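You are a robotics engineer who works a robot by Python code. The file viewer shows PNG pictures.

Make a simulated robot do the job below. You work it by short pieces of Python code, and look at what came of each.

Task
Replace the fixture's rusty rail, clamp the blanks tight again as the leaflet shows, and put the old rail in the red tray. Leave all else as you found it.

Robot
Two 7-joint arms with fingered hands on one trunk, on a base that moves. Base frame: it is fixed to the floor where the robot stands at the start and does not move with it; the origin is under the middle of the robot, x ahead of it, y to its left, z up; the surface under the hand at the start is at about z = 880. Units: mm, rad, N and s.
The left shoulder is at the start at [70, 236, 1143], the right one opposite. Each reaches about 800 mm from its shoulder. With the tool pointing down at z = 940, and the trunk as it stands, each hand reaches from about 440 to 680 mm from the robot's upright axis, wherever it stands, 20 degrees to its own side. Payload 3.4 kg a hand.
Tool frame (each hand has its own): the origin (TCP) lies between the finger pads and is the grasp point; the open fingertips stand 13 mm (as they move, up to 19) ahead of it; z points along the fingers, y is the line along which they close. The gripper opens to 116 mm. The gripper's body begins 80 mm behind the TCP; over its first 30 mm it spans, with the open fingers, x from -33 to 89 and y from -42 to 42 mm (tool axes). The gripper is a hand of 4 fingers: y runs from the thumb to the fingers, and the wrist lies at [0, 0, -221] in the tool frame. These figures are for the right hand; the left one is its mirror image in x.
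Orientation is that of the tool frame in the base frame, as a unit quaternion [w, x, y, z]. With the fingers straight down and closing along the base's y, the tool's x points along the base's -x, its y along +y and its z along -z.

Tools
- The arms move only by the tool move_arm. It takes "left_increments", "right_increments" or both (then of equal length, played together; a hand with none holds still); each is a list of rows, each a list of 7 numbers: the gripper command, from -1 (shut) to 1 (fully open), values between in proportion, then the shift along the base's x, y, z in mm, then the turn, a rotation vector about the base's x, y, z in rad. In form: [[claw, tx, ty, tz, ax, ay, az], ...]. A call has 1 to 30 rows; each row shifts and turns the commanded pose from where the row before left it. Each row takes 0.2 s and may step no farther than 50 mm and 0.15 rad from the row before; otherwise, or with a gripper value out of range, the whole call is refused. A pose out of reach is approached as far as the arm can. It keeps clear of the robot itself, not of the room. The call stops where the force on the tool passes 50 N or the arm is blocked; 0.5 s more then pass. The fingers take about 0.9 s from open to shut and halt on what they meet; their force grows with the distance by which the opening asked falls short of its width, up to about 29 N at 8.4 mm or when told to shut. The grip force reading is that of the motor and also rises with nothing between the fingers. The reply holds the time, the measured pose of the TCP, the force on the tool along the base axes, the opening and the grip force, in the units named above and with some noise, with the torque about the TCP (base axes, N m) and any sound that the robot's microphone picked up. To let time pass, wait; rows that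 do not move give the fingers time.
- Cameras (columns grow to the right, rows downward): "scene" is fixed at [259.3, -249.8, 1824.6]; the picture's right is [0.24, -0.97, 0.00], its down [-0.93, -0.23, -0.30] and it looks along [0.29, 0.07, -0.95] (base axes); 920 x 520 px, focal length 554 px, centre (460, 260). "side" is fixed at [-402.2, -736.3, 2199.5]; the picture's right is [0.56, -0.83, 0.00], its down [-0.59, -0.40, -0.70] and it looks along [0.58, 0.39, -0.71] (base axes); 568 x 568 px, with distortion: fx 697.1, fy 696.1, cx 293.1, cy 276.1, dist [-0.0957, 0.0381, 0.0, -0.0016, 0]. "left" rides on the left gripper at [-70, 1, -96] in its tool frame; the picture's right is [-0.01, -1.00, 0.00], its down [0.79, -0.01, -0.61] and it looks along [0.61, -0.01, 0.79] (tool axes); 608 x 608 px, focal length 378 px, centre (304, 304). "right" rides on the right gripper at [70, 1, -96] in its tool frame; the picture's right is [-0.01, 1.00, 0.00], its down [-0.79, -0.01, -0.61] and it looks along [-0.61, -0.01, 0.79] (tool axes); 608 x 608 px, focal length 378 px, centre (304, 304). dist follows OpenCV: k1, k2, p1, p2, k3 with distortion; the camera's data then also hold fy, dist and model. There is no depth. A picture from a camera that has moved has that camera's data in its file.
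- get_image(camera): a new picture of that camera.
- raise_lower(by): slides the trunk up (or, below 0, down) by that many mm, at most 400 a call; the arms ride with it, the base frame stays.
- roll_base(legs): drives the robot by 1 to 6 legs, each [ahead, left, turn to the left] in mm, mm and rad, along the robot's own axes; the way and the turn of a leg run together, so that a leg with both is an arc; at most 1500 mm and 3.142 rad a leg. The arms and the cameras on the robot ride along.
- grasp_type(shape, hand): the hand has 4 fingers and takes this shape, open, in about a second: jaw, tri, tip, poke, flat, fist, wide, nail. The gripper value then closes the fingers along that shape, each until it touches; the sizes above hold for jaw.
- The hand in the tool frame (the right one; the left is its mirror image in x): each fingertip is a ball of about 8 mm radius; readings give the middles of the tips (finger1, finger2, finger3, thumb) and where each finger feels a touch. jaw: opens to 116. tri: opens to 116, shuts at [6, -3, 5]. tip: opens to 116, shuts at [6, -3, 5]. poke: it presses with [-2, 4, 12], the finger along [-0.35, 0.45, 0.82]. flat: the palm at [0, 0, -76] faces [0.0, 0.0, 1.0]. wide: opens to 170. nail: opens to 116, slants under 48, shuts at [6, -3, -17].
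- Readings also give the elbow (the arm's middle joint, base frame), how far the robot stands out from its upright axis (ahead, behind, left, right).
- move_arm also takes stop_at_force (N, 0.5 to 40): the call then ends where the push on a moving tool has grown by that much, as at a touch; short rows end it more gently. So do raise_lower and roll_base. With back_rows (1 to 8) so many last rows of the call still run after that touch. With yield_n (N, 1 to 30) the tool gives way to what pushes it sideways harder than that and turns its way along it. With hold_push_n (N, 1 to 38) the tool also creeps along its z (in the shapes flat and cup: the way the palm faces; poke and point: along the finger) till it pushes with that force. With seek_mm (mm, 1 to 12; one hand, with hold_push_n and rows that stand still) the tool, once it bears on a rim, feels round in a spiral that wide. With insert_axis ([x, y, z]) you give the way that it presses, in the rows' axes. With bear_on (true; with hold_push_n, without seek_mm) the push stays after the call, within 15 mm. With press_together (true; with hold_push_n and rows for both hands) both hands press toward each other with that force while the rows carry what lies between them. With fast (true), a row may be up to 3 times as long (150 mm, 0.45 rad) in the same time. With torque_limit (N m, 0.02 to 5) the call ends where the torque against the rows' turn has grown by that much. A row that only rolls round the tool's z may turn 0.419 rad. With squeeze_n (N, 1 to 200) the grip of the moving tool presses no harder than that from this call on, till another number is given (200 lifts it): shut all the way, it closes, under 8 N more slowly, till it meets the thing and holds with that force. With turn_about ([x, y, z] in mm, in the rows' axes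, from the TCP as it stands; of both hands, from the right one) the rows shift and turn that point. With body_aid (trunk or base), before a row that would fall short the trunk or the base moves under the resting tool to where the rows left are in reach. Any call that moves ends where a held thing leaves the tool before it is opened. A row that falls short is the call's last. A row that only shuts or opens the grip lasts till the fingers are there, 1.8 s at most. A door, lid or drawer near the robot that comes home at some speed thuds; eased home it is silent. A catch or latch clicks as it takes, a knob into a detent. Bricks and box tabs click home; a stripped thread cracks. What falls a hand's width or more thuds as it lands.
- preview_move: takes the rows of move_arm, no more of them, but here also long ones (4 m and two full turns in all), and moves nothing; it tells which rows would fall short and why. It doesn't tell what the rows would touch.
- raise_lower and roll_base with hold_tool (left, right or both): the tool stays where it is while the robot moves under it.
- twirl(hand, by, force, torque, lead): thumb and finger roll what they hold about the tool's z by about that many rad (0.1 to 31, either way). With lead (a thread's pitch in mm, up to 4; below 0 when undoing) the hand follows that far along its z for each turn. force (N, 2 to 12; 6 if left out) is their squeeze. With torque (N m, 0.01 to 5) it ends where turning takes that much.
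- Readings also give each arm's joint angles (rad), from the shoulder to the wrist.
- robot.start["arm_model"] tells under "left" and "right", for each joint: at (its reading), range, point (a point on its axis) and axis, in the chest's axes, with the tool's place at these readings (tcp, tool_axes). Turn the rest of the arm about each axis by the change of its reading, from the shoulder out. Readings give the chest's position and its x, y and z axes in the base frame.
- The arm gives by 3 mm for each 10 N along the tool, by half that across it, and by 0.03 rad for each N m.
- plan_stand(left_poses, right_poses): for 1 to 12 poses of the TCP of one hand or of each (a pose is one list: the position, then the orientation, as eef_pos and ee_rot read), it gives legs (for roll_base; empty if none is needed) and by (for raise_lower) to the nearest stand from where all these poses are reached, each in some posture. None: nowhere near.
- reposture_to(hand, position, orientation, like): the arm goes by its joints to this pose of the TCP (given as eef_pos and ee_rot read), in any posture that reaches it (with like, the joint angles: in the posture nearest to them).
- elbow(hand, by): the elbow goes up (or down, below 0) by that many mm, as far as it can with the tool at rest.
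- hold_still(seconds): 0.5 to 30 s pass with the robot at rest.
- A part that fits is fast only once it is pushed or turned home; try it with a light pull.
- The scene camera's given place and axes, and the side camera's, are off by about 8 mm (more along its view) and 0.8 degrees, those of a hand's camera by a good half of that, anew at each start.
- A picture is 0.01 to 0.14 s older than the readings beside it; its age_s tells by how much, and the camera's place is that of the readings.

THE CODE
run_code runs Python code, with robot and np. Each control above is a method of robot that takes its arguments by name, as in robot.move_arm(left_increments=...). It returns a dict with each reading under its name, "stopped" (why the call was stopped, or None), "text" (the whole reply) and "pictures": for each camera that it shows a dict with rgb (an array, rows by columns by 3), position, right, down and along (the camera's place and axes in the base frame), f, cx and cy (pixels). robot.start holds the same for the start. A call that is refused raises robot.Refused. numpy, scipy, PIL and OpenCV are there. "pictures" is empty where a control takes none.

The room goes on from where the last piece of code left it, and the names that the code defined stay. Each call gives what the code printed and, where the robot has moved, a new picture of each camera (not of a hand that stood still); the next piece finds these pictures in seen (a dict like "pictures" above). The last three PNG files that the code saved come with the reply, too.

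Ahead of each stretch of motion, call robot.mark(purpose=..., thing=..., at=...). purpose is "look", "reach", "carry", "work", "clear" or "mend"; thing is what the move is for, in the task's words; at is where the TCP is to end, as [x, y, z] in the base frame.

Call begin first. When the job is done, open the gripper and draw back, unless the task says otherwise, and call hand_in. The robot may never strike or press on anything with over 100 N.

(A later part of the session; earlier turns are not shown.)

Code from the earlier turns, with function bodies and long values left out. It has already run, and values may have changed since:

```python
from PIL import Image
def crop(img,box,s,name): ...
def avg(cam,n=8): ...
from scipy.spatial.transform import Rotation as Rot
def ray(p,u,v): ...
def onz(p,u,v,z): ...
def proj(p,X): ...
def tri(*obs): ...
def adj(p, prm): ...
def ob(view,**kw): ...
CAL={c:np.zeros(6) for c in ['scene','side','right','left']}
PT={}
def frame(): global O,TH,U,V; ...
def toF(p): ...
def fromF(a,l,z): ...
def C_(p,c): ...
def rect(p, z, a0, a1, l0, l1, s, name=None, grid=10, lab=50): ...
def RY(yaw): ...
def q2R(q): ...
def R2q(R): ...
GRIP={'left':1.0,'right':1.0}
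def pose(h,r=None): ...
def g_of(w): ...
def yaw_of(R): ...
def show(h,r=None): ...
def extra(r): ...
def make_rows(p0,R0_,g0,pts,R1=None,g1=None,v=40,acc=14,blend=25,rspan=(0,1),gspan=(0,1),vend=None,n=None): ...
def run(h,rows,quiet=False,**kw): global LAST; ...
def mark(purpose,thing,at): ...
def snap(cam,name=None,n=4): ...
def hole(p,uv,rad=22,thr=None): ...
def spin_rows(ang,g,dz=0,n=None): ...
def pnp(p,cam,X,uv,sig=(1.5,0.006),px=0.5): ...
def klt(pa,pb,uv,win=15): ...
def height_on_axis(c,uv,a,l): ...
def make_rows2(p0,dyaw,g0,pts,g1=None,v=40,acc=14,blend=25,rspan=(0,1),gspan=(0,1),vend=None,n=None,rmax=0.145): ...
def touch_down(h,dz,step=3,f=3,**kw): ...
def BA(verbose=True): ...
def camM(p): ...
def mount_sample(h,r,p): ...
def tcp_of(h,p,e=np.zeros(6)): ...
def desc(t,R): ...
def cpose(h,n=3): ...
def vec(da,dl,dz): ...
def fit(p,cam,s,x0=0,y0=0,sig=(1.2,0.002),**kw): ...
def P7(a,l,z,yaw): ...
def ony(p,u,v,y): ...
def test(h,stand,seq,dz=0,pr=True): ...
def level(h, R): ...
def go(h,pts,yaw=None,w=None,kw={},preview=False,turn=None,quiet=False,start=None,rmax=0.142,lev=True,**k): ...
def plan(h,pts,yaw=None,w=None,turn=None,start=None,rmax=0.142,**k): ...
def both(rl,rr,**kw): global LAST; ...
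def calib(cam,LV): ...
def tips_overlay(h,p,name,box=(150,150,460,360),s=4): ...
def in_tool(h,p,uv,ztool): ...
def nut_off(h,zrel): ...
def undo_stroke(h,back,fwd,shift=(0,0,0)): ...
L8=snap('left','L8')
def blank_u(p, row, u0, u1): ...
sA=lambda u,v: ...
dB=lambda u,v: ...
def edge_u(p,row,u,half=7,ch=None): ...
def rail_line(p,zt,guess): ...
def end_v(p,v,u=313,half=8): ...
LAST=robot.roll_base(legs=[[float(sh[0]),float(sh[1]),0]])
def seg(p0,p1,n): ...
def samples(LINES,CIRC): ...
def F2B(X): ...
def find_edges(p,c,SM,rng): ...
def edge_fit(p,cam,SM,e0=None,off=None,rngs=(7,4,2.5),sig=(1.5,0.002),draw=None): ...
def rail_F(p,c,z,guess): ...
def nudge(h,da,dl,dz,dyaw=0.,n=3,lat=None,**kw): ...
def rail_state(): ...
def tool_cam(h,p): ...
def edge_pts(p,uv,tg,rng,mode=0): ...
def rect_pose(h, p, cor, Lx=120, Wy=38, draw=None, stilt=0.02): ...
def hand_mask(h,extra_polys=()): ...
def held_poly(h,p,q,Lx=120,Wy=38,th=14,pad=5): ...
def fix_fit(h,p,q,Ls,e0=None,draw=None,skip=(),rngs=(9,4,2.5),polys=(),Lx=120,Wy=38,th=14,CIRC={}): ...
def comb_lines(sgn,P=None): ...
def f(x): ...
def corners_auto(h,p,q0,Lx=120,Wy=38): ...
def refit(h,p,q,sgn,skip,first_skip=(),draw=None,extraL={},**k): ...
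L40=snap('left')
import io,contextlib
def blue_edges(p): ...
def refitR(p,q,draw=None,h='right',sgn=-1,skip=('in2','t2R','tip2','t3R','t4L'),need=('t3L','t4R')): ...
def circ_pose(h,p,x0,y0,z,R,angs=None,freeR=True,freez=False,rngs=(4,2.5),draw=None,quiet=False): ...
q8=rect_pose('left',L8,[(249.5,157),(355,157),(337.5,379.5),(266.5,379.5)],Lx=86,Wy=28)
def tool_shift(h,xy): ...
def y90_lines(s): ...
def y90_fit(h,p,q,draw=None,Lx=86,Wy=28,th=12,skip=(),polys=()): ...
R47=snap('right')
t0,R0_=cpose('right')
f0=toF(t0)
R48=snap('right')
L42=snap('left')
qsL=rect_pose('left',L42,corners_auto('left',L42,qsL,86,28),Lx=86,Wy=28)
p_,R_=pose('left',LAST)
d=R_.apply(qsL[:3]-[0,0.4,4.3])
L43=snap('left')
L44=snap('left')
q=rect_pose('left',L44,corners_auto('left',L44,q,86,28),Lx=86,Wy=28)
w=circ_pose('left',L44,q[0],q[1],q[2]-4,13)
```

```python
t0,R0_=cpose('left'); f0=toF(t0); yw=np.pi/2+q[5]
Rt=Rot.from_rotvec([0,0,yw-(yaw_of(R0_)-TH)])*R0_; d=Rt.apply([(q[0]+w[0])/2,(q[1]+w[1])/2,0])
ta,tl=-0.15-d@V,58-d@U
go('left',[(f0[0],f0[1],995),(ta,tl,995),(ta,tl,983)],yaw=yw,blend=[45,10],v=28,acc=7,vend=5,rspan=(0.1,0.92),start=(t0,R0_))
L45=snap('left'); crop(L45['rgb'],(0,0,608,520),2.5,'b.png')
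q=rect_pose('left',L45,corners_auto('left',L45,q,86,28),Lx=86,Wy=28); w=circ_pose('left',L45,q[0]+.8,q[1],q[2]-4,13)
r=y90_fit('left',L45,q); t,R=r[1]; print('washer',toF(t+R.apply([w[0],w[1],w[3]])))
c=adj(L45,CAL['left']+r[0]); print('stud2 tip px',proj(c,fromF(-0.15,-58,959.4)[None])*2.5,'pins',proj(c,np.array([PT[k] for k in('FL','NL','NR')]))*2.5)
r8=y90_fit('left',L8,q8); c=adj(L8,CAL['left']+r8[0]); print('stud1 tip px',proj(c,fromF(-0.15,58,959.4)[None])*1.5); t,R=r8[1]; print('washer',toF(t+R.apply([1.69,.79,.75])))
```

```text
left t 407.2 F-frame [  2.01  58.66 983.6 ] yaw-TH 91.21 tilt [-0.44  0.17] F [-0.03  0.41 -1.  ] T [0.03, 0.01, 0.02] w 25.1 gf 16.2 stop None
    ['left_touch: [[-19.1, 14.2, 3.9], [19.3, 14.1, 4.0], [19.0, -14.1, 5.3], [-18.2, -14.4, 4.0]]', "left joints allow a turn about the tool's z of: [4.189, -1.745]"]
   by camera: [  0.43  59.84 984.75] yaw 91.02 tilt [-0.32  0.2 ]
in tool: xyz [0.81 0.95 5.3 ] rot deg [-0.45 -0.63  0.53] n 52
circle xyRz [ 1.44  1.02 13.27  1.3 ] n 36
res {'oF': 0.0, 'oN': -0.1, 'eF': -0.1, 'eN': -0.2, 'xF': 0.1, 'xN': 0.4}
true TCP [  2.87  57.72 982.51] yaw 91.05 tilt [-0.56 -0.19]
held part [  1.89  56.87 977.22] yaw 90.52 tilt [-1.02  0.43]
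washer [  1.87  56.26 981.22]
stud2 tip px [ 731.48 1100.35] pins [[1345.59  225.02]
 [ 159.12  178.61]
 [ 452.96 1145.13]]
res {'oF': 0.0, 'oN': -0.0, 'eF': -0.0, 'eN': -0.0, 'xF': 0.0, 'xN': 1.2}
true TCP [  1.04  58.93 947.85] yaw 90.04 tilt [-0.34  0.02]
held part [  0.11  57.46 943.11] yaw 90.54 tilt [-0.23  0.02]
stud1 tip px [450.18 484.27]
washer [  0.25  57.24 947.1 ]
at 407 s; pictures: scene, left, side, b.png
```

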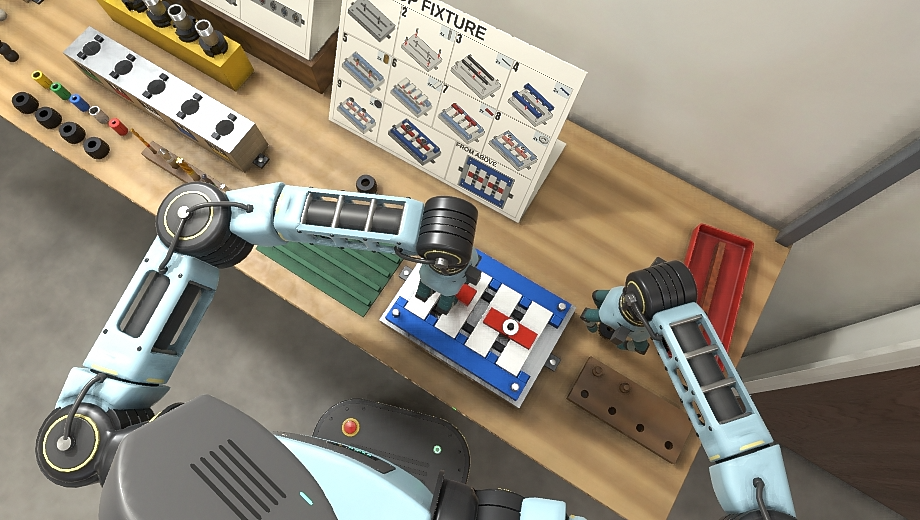

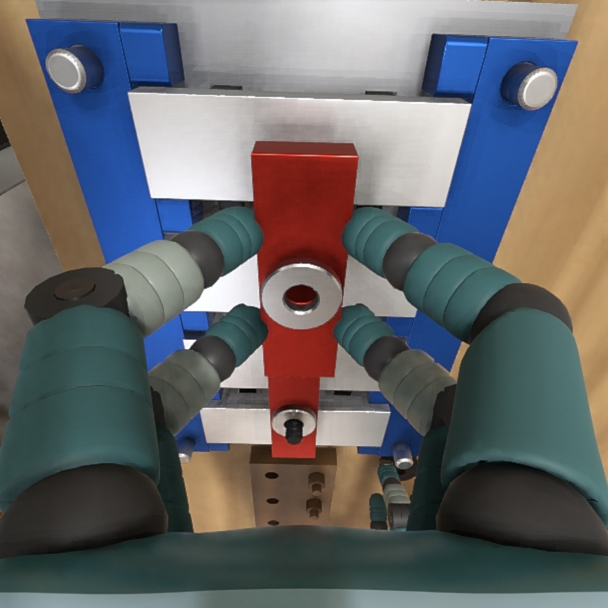

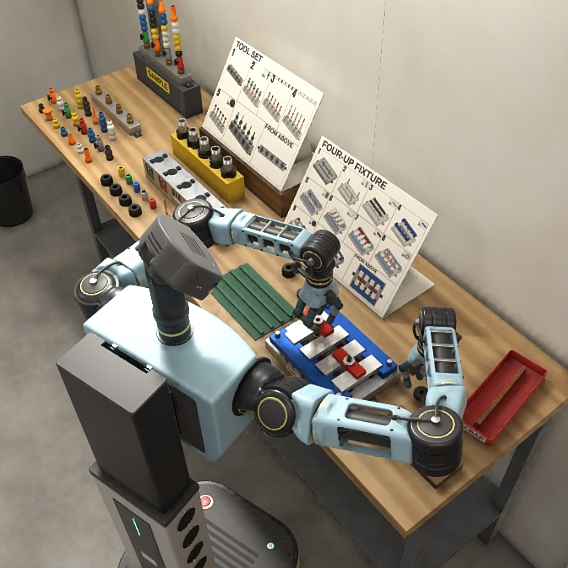

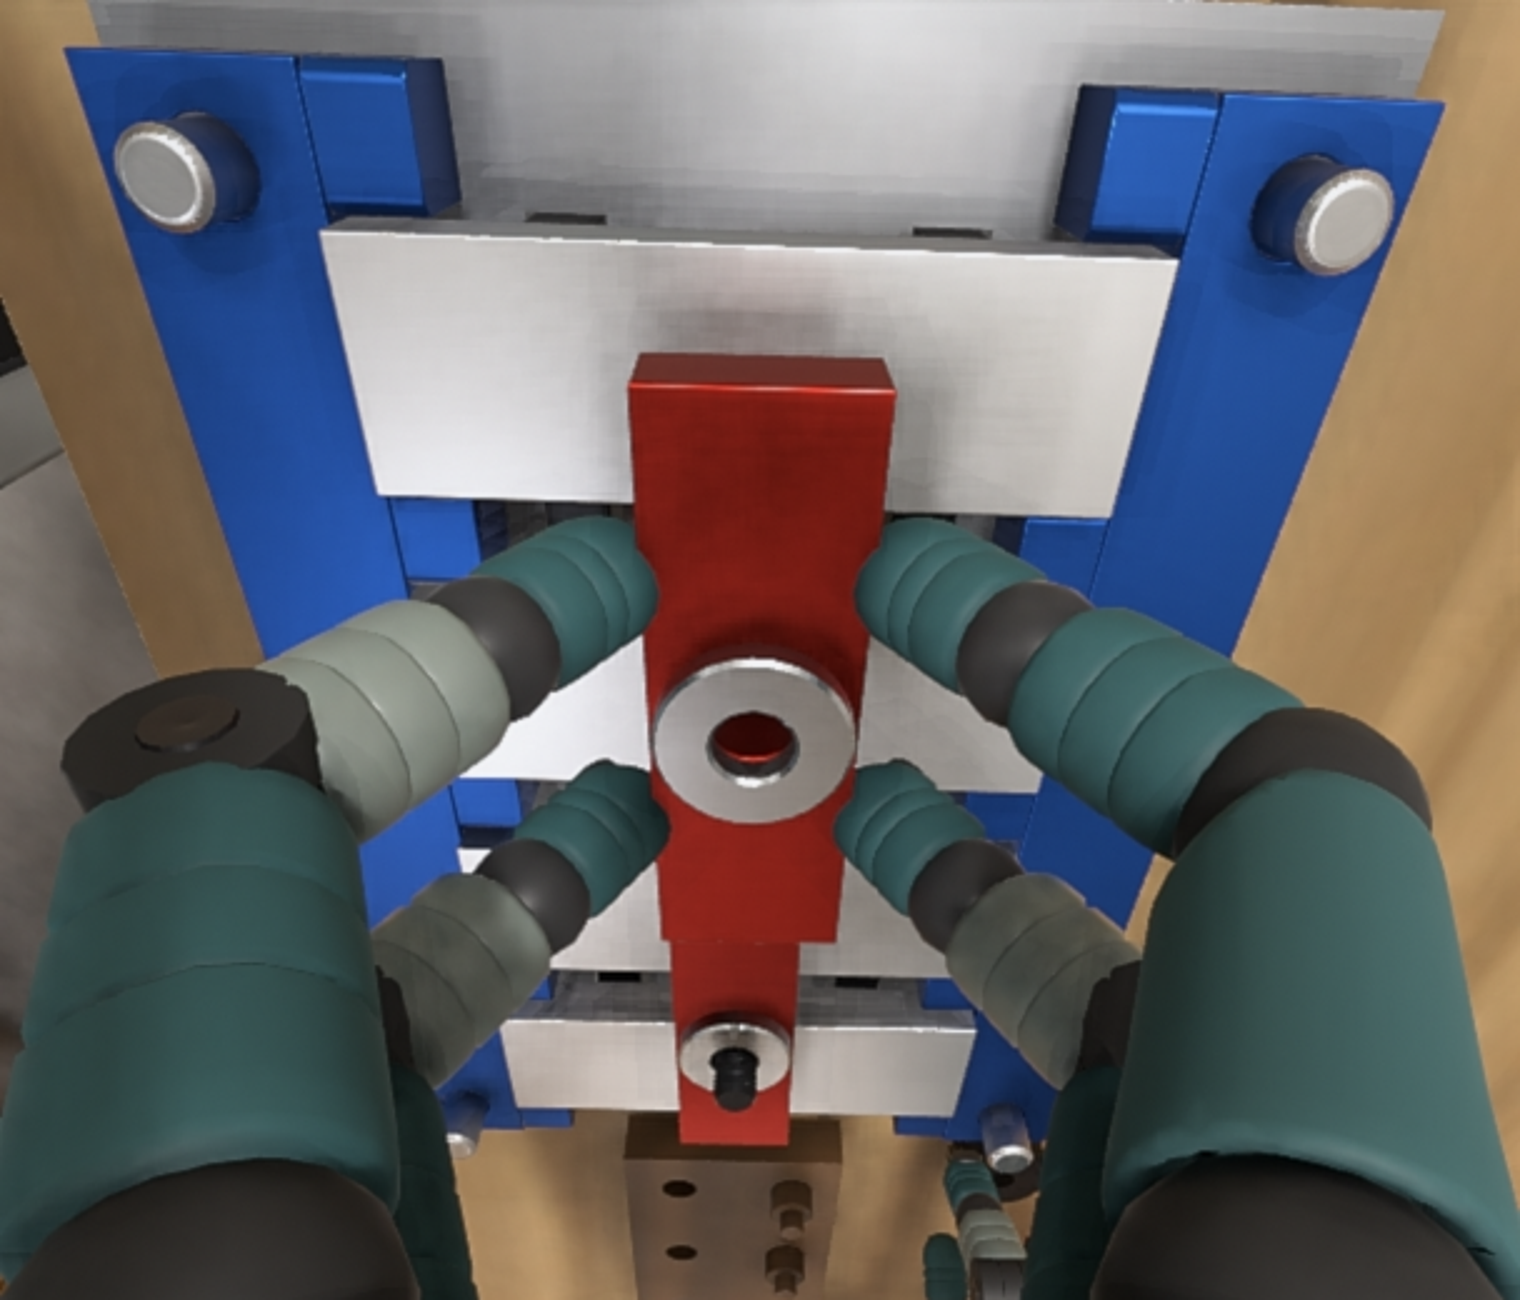

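```python
nudge('left',-1.7,0.8,-5.0,dyaw=-0.4,n=3,stop_at_force=3)
L46=snap('left')
q=rect_pose('left',L46,corners_auto('left',L46,q,86,28),Lx=86,Wy=28); w=circ_pose('left',L46,q[0]+.8,q[1],q[2]-4,13)
r=y90_fit('left',L46,q); t,R=r[1]; print('washer',toF(t+R.apply([w[0],w[1],w[3]])))
```

```text
left t 408.4 F-frame [ -0.04  59.78 978.1 ] yaw-TH 90.64 tilt [-0.35  0.11] F [ 0.31 -0.32 -0.5 ] T [0.02, -0.01, -0.03] w 25.1 gf 16.4 stop None
    ['left_touch: [[-19.0, 14.2, 3.9], [19.0, 14.1, 3.9], [19.1, -14.0, 4.5], [-19.2, -14.2, 4.1]]', "left joints allow a turn about the tool's z of: [4.189, -1.745]"]
in tool: xyz [0.87 0.97 5.18] rot deg [ 0.12 -0.19  0.55] n 51
circle xyRz [ 1.35  1.02 13.26  1.18] n 36
res {'oF': 0.0, 'oN': -0.1, 'eF': -0.0, 'eN': -0.1, 'xF': -0.1, 'xN': 1.0}
true TCP [  0.42  58.45 977.29] yaw 90.52 tilt [-0.56 -0.23]
held part [ -0.59  57.55 972.12] yaw 89.97 tilt [-0.44 -0.04]
washer [ -0.6   57.09 976.12]
at 408 s; pictures: scene, left, side
```

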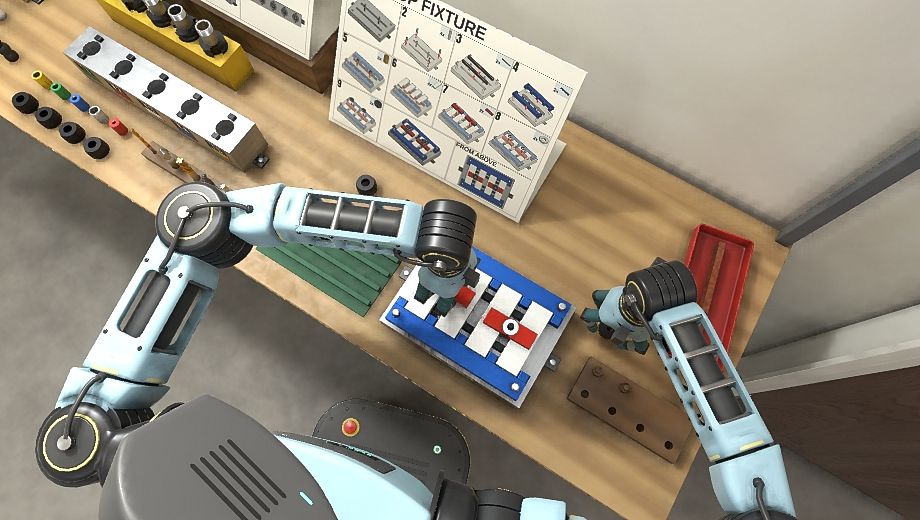

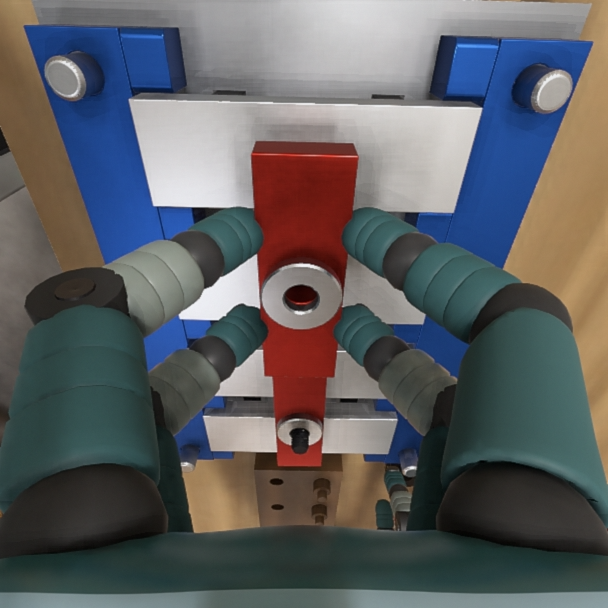

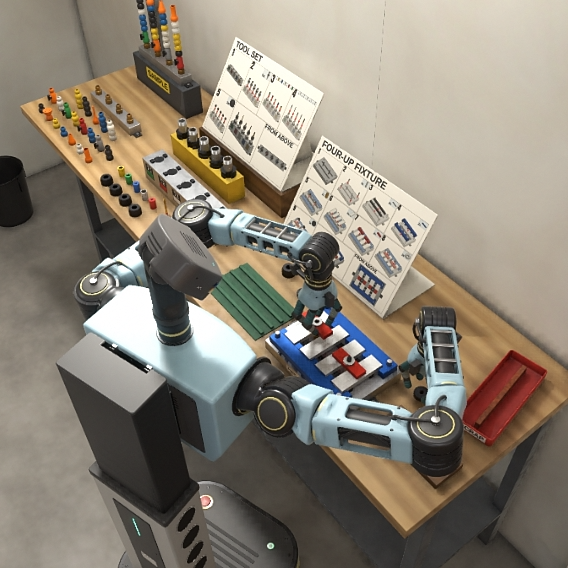

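```python
g=GRIP['left']
rows=[[g]+vec(0.7,0.1,-0.6)+[0,0,0]]+[[g,0,0,-2.0,0,0,0]]+[[g,0,0,-3.2,0,0,0]]*4
run('left',rows,stop_at_force=3)
L47=snap('left'); crop(L47['rgb'],(220,210,390,380),5,'a.png')
q=rect_pose('left',L47,corners_auto('left',L47,q,86,28),Lx=86,Wy=28); w=circ_pose('left',L47,q[0]+.8,q[1],q[2]-4,13)
r=y90_fit('left',L47,q); t,R=r[1]; print('washer',toF(t+R.apply([w[0],w[1],w[3]])))
```

```text
left t 410.1 F-frame [  0.18  59.75 962.5 ] yaw-TH 90.64 tilt [-0.44  0.17] F [-0.19  0.57  0.3 ] T [-0.01, -0.02, 0.01] w 25.1 gf 16.5 stop None
    ['left_touch: [[-19.1, 13.8, 3.7], [18.7, 13.9, 3.5], [18.3, -14.0, 4.4], [-19.1, -14.1, 3.7]]', "left joints allow a turn about the tool's z of: [4.189, -1.745]"]
in tool: xyz [0.82 0.99 5.25] rot deg [-0.37 -0.53  0.55] n 58
circle xyRz [ 1.38  1.07 13.25  1.25] n 39
res {'oF': 0.0, 'oN': -0.1, 'eF': -0.0, 'eN': -0.0, 'xF': -0.0, 'xN': 0.6}
true TCP [  1.57  58.74 961.85] yaw 90.50 tilt [-0.57 -0.25]
held part [  0.54  57.88 956.62] yaw 89.95 tilt [-0.94  0.28]
washer [  0.5   57.34 960.62]
at 410 s; pictures: scene, left, side, a.png
```

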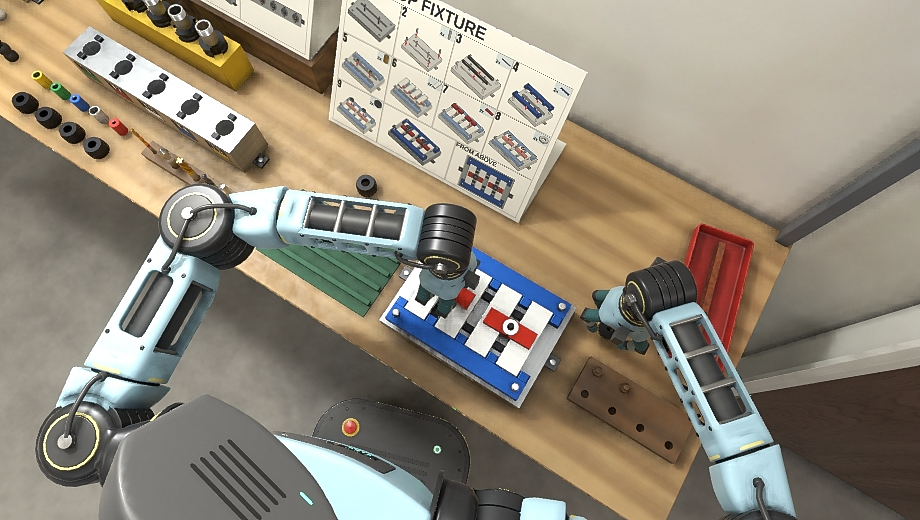

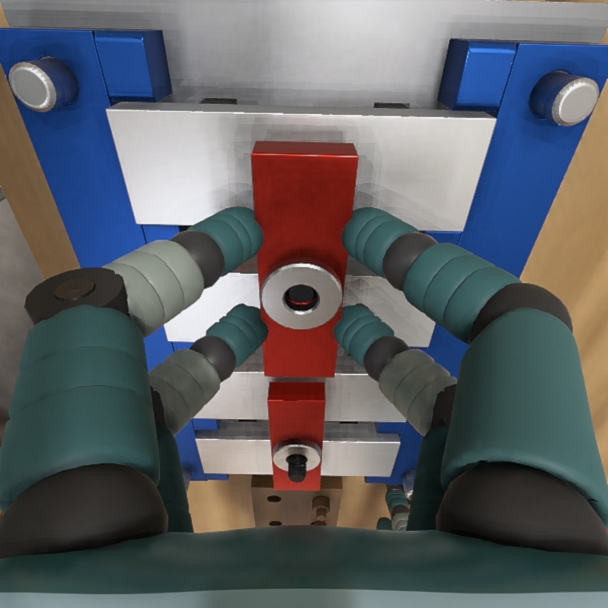

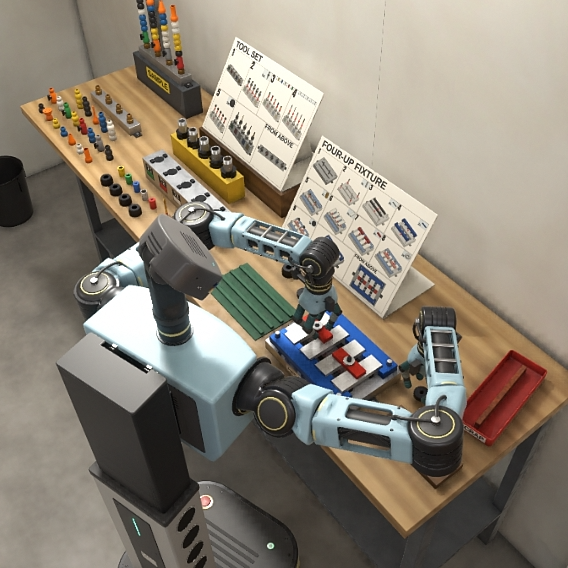

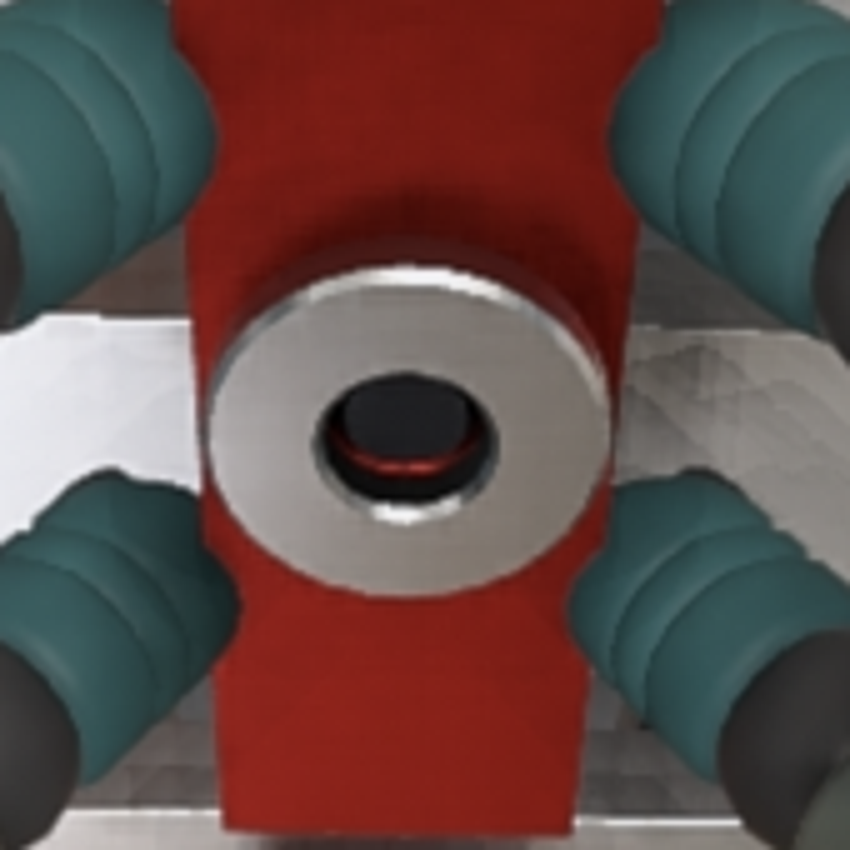

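```python
run('left',[[g]+vec(-0.2,0,-2.8)+[0,0,0]]+[[g,0,0,-2.9,0,0,0]]*4,stop_at_force=4)
L48=snap('left'); crop(L48['rgb'],(220,210,390,380),5,'a.png')
q=rect_pose('left',L48,corners_auto('left',L48,q,86,28),Lx=86,Wy=28); w=circ_pose('left',L48,q[0]+.8,q[1],q[2]-4,13)
r=y90_fit('left',L48,q); t,R=r[1]; print('washer',toF(t+R.apply([w[0],w[1],w[3]])))
```

```text
left t 411.8 F-frame [ -0.61  59.91 953.8 ] yaw-TH 90.64 tilt [-0.35  0.11] F [ 0.06 -0.51 -0.7 ] T [-0.01, 0.01, 0.02] w 25.2 gf 15.7 stop stopped in row 5 (left hand): the force on the tool changed by as much as was asked; the commanded pose now lies on the row's line, as far along as the tool got
    ['left_touch: [[-18.7, 14.3, 3.9], [19.0, 13.0, 4.0], [18.6, -14.1, 5.0], [-19.1, -13.8, 4.1]]', "left joints allow a turn about the tool's z of: [4.189, -1.745]", "stopped in row 5 (left hand): the force on the tool changed by as much as was asked; the commanded pose now lies on the row's line, as far along as the tool got"]
in tool: xyz [0.81 0.99 5.21] rot deg [-0.09 -0.55  0.5 ] n 56
circle xyRz [ 1.52  0.64 13.22  1.21] n 40
res {'oF': 0.0, 'oN': -0.0, 'eF': 0.0, 'eN': -0.0, 'xF': -0.8, 'xN': 0.6}
true TCP [  0.56  58.95 953.41] yaw 90.53 tilt [-0.43 -0.25]
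held part [ -0.46  58.11 948.22] yaw 90.03 tilt [-0.53  0.3 ]
washer [ -0.07  57.42 952.22]
at 412 s; pictures: scene, left, side, a.png
```

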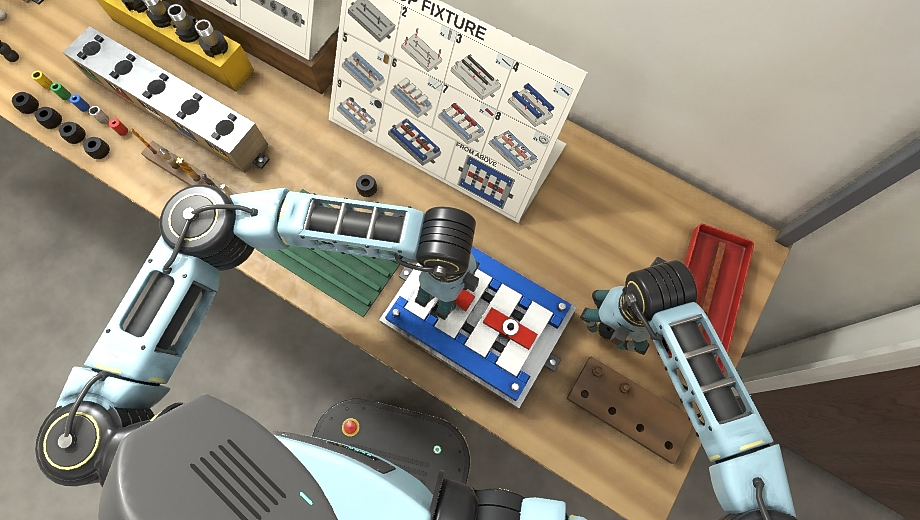

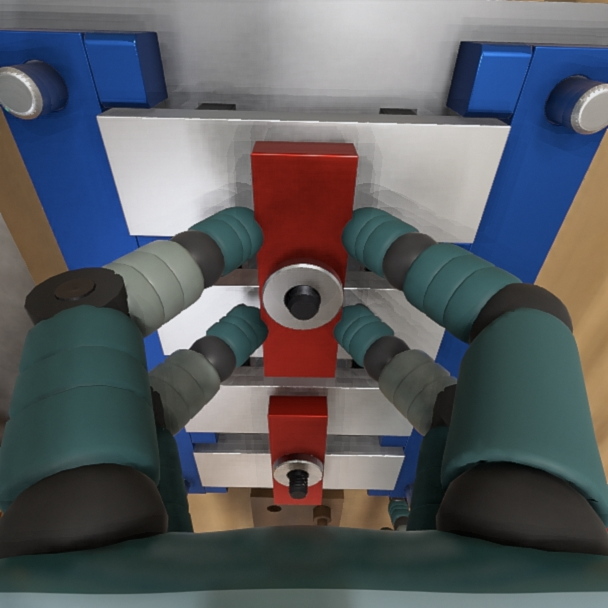

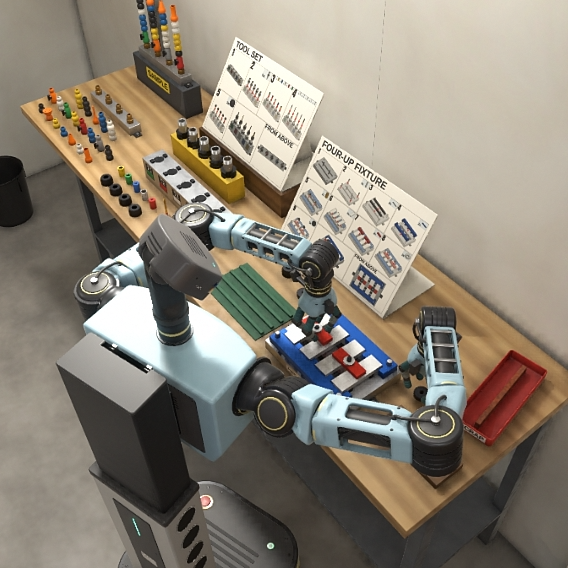

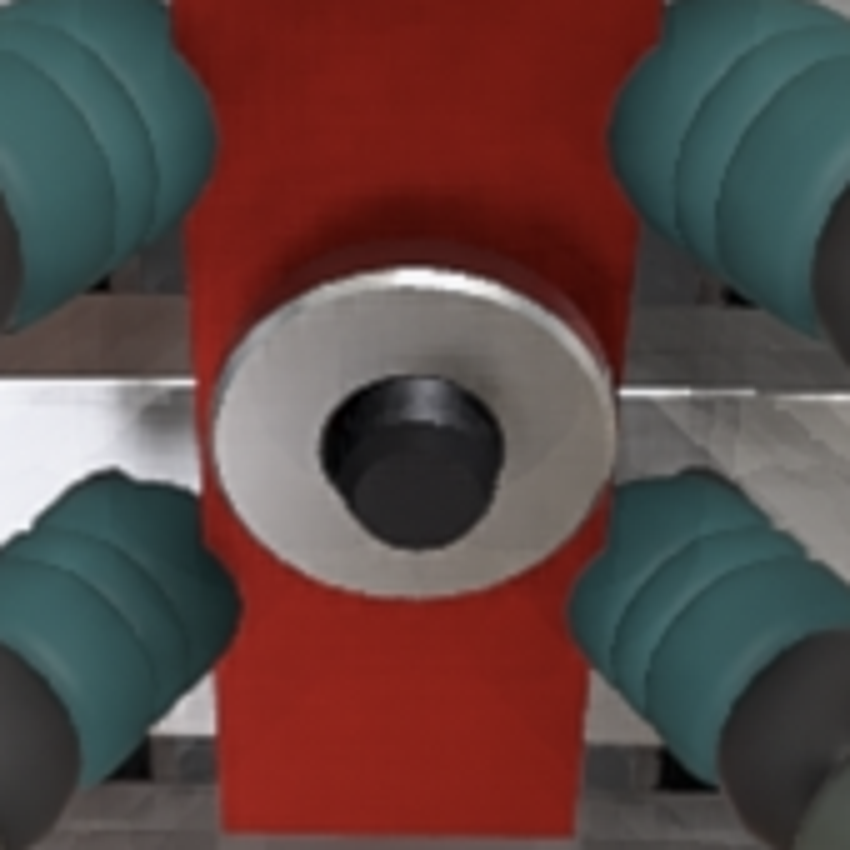

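```python
run('left',[[g]+vec(0.5,-0.6,-0.4)+[0,0,0]]+[[g,0,0,-1.85,0,0,0]]*3,stop_at_force=4)
L49=snap('left'); crop(L49['rgb'],(220,210,390,380),5,'a.png')
q=rect_pose('left',L49,corners_auto('left',L49,q,86,28),Lx=86,Wy=28); w=circ_pose('left',L49,q[0]+.8,q[1],q[2]-4,13)
r=y90_fit('left',L49,q); t,R=r[1]; print('washer',toF(t+R.apply([w[0],w[1],w[3]])))
```

```text
left t 413.0 F-frame [  0.78  60.15 952.6 ] yaw-TH 90.64 tilt [-0.44  0.17] F [ 0.47 -0.48 -1.  ] T [0.02, 0.0, -0.02] w 25.1 gf 16.4 stop stopped in row 4 (left hand): the force on the tool changed by as much as was asked; the commanded pose now lies on the row's line, as far along as the tool got
    ['left_touch: [[-18.9, 14.4, 3.3], [19.0, 14.3, 4.1], [19.5, -13.2, 5.2], [-19.0, -13.2, 4.0]]', "left joints allow a turn about the tool's z of: [4.189, -1.745]", "stopped in row 4 (left hand): the force on the tool changed by as much as was asked; the commanded pose now lies on the row's line, as far along as the tool got"]
in tool: xyz [0.79 0.95 5.28] rot deg [ 0.02 -0.35  0.57] n 57
circle xyRz [ 1.49  0.79 13.24  1.28] n 40
res {'oF': 0.0, 'oN': -0.1, 'eF': -0.0, 'eN': -0.0, 'xF': -0.9, 'xN': 0.7}
true TCP [  1.86  58.61 952.54] yaw 90.50 tilt [-0.51 -0.21]
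held part [  0.87  57.8  947.27] yaw 89.92 tilt [-0.49  0.14]
washer [  1.06  57.11 951.27]
at 413 s; pictures: scene, side, a.png
```

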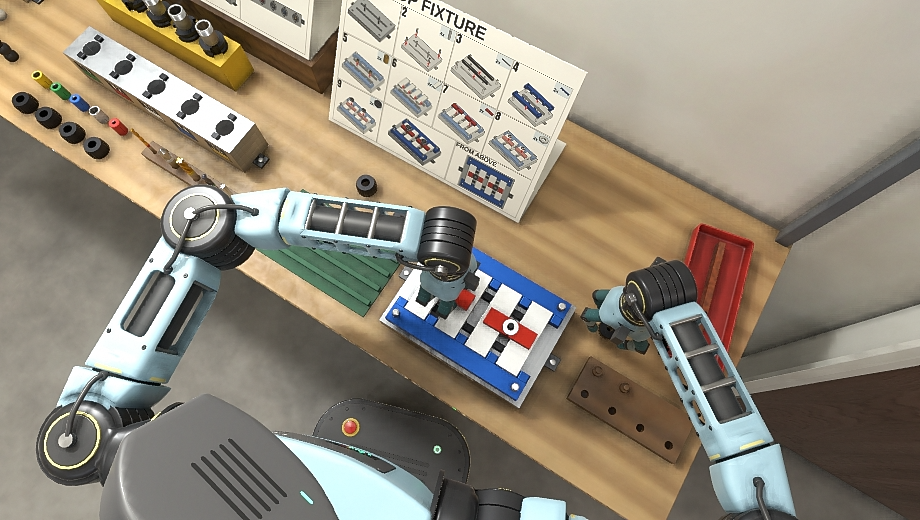

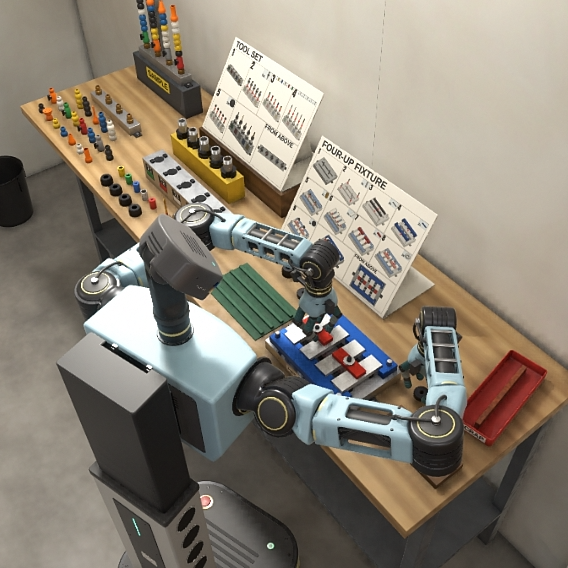

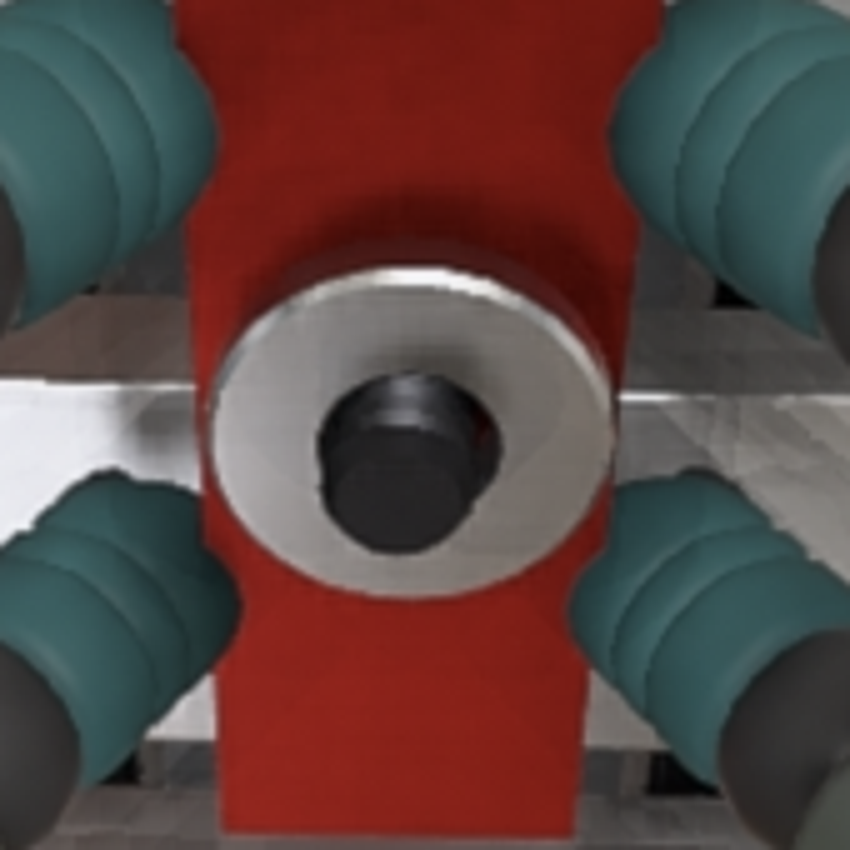

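```python
crop(L40['rgb'],(350,240,450,380),7,'a.png'); crop(R47['rgb'],(270,420,350,520),9,'b.png')
Image.fromarray(np.vstack([L8['rgb'][20:420],L49['rgb'][20:420]])).resize((1216,1600),Image.BICUBIC).save('c.png')
for nm,p,qq in(('L8',L8,q8),('L49',L49,q)):
    with contextlib.redirect_stdout(io.StringIO()): r=y90_fit('left',p,qq)
    t,R=r[1]
    zt=t[2]-(959.4-0.8); x=circ_pose('left',p,qq[0]+.3,qq[1]+(0.6 if nm=='L49' else 0),zt,4,angs=np.linspace(-1.3,1.3,14),freeR=False,rngs=(4,3),quiet=True)
    print(nm,'tip',toF(t+R.apply([x[0],x[1],zt])),'strap',toF(r[2][0]))
```

```text
L8 tip [  0.29  57.6  958.6 ] strap [  0.11  57.46 943.11]
L49 tip [  0.43  57.85 958.62] strap [  0.87  57.8  947.27]
at 413 s; pictures: a.png, b.png, c.png
```

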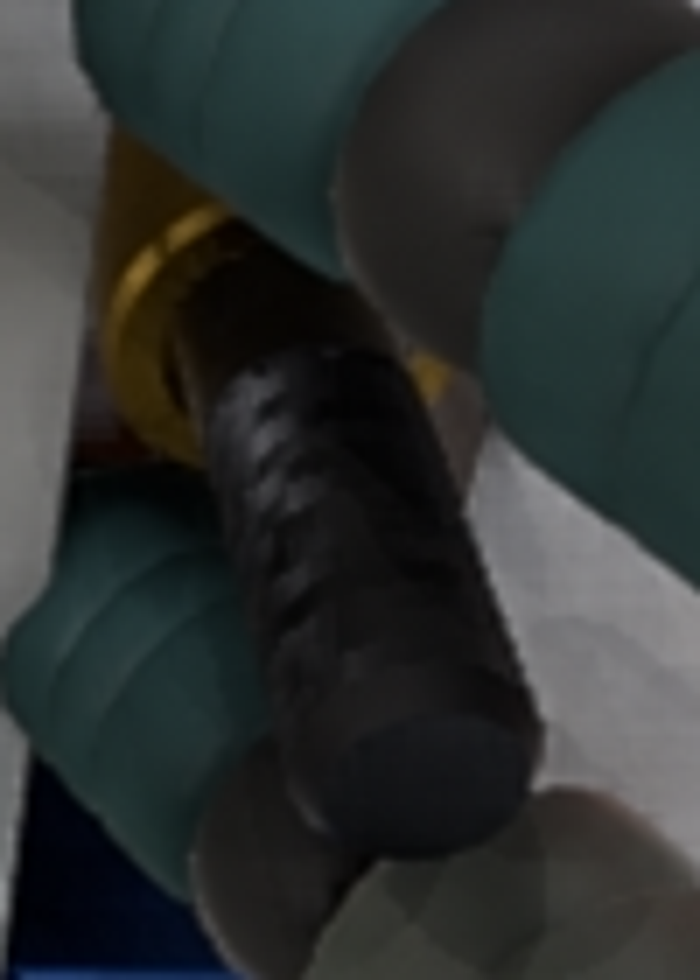

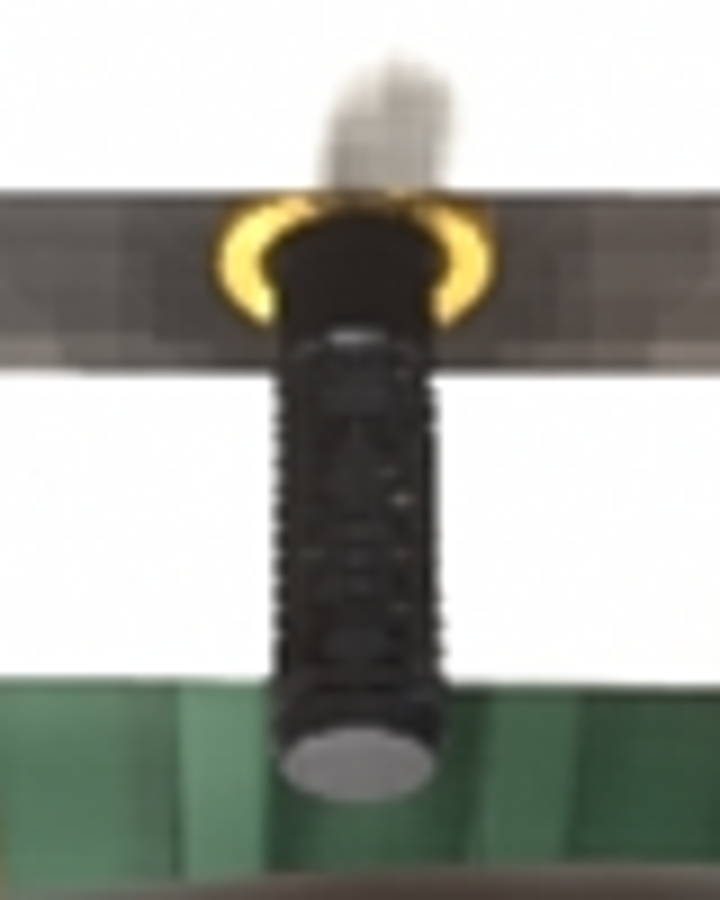

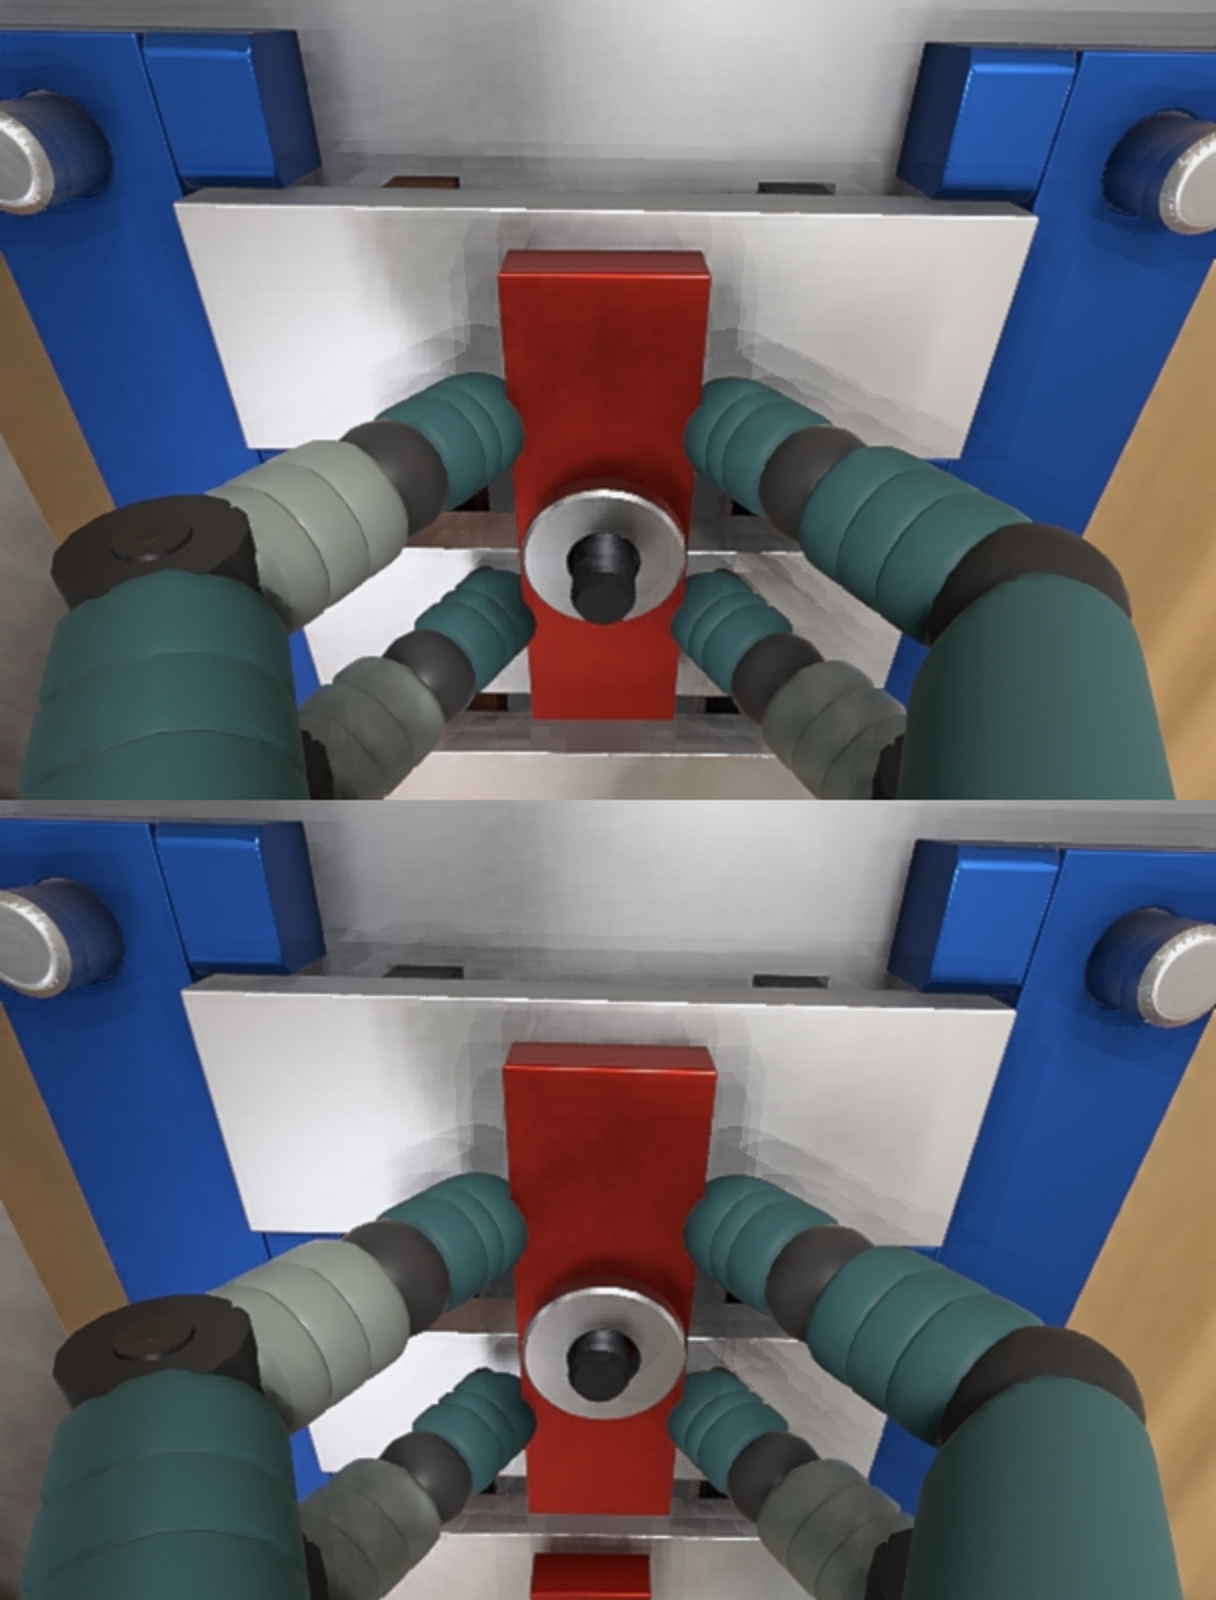

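```python
run('left',[[g]+vec(-0.55,-0.05,0.0)+[0,0,0]]+[[g,0,0,-0.6,0,0,0]]+[[g,0,0,-1.15,0,0,0]]*4,stop_at_force=6)
L50=snap('left'); crop(L50['rgb'],(220,210,390,380),5,'a.png')
q=rect_pose('left',L50,corners_auto('left',L50,q,86,28),Lx=86,Wy=28); w=circ_pose('left',L50,q[0]+.8,q[1],q[2]-4,13)
r=y90_fit('left',L50,q); t,R=r[1]; print('washer',toF(t+R.apply([w[0],w[1],w[3]])))
```

```text
left t 414.9 F-frame [  0.02  59.27 949.7 ] yaw-TH 90.64 tilt [-0.35  0.11] F [ 0.54  0.28 -0.4 ] T [0.0, 0.02, 0.01] w 25.1 gf 15.7 stop None
    ['left_touch: [[-18.8, 14.4, 3.4], [19.0, 14.5, 4.5], [19.6, -14.5, 5.2], [-19.4, -14.3, 3.7]]', "left joints allow a turn about the tool's z of: [4.189, -1.745]"]
in tool: xyz [0.76 0.95 5.2 ] rot deg [ 0.12 -0.38  0.6 ] n 59
circle xyRz [ 1.27  0.72 13.2   1.2 ] n 39
res {'oF': 0.0, 'oN': -0.0, 'eF': -0.0, 'eN': -0.1, 'xF': -0.9, 'xN': 1.2}
true TCP [  1.4   58.22 948.27] yaw 90.54 tilt [-0.49 -0.23]
held part [  0.42  57.42 943.08] yaw 89.94 tilt [-0.38  0.15]
washer [  0.68  56.94 947.08]
at 415 s; pictures: scene, left, side, a.png
```

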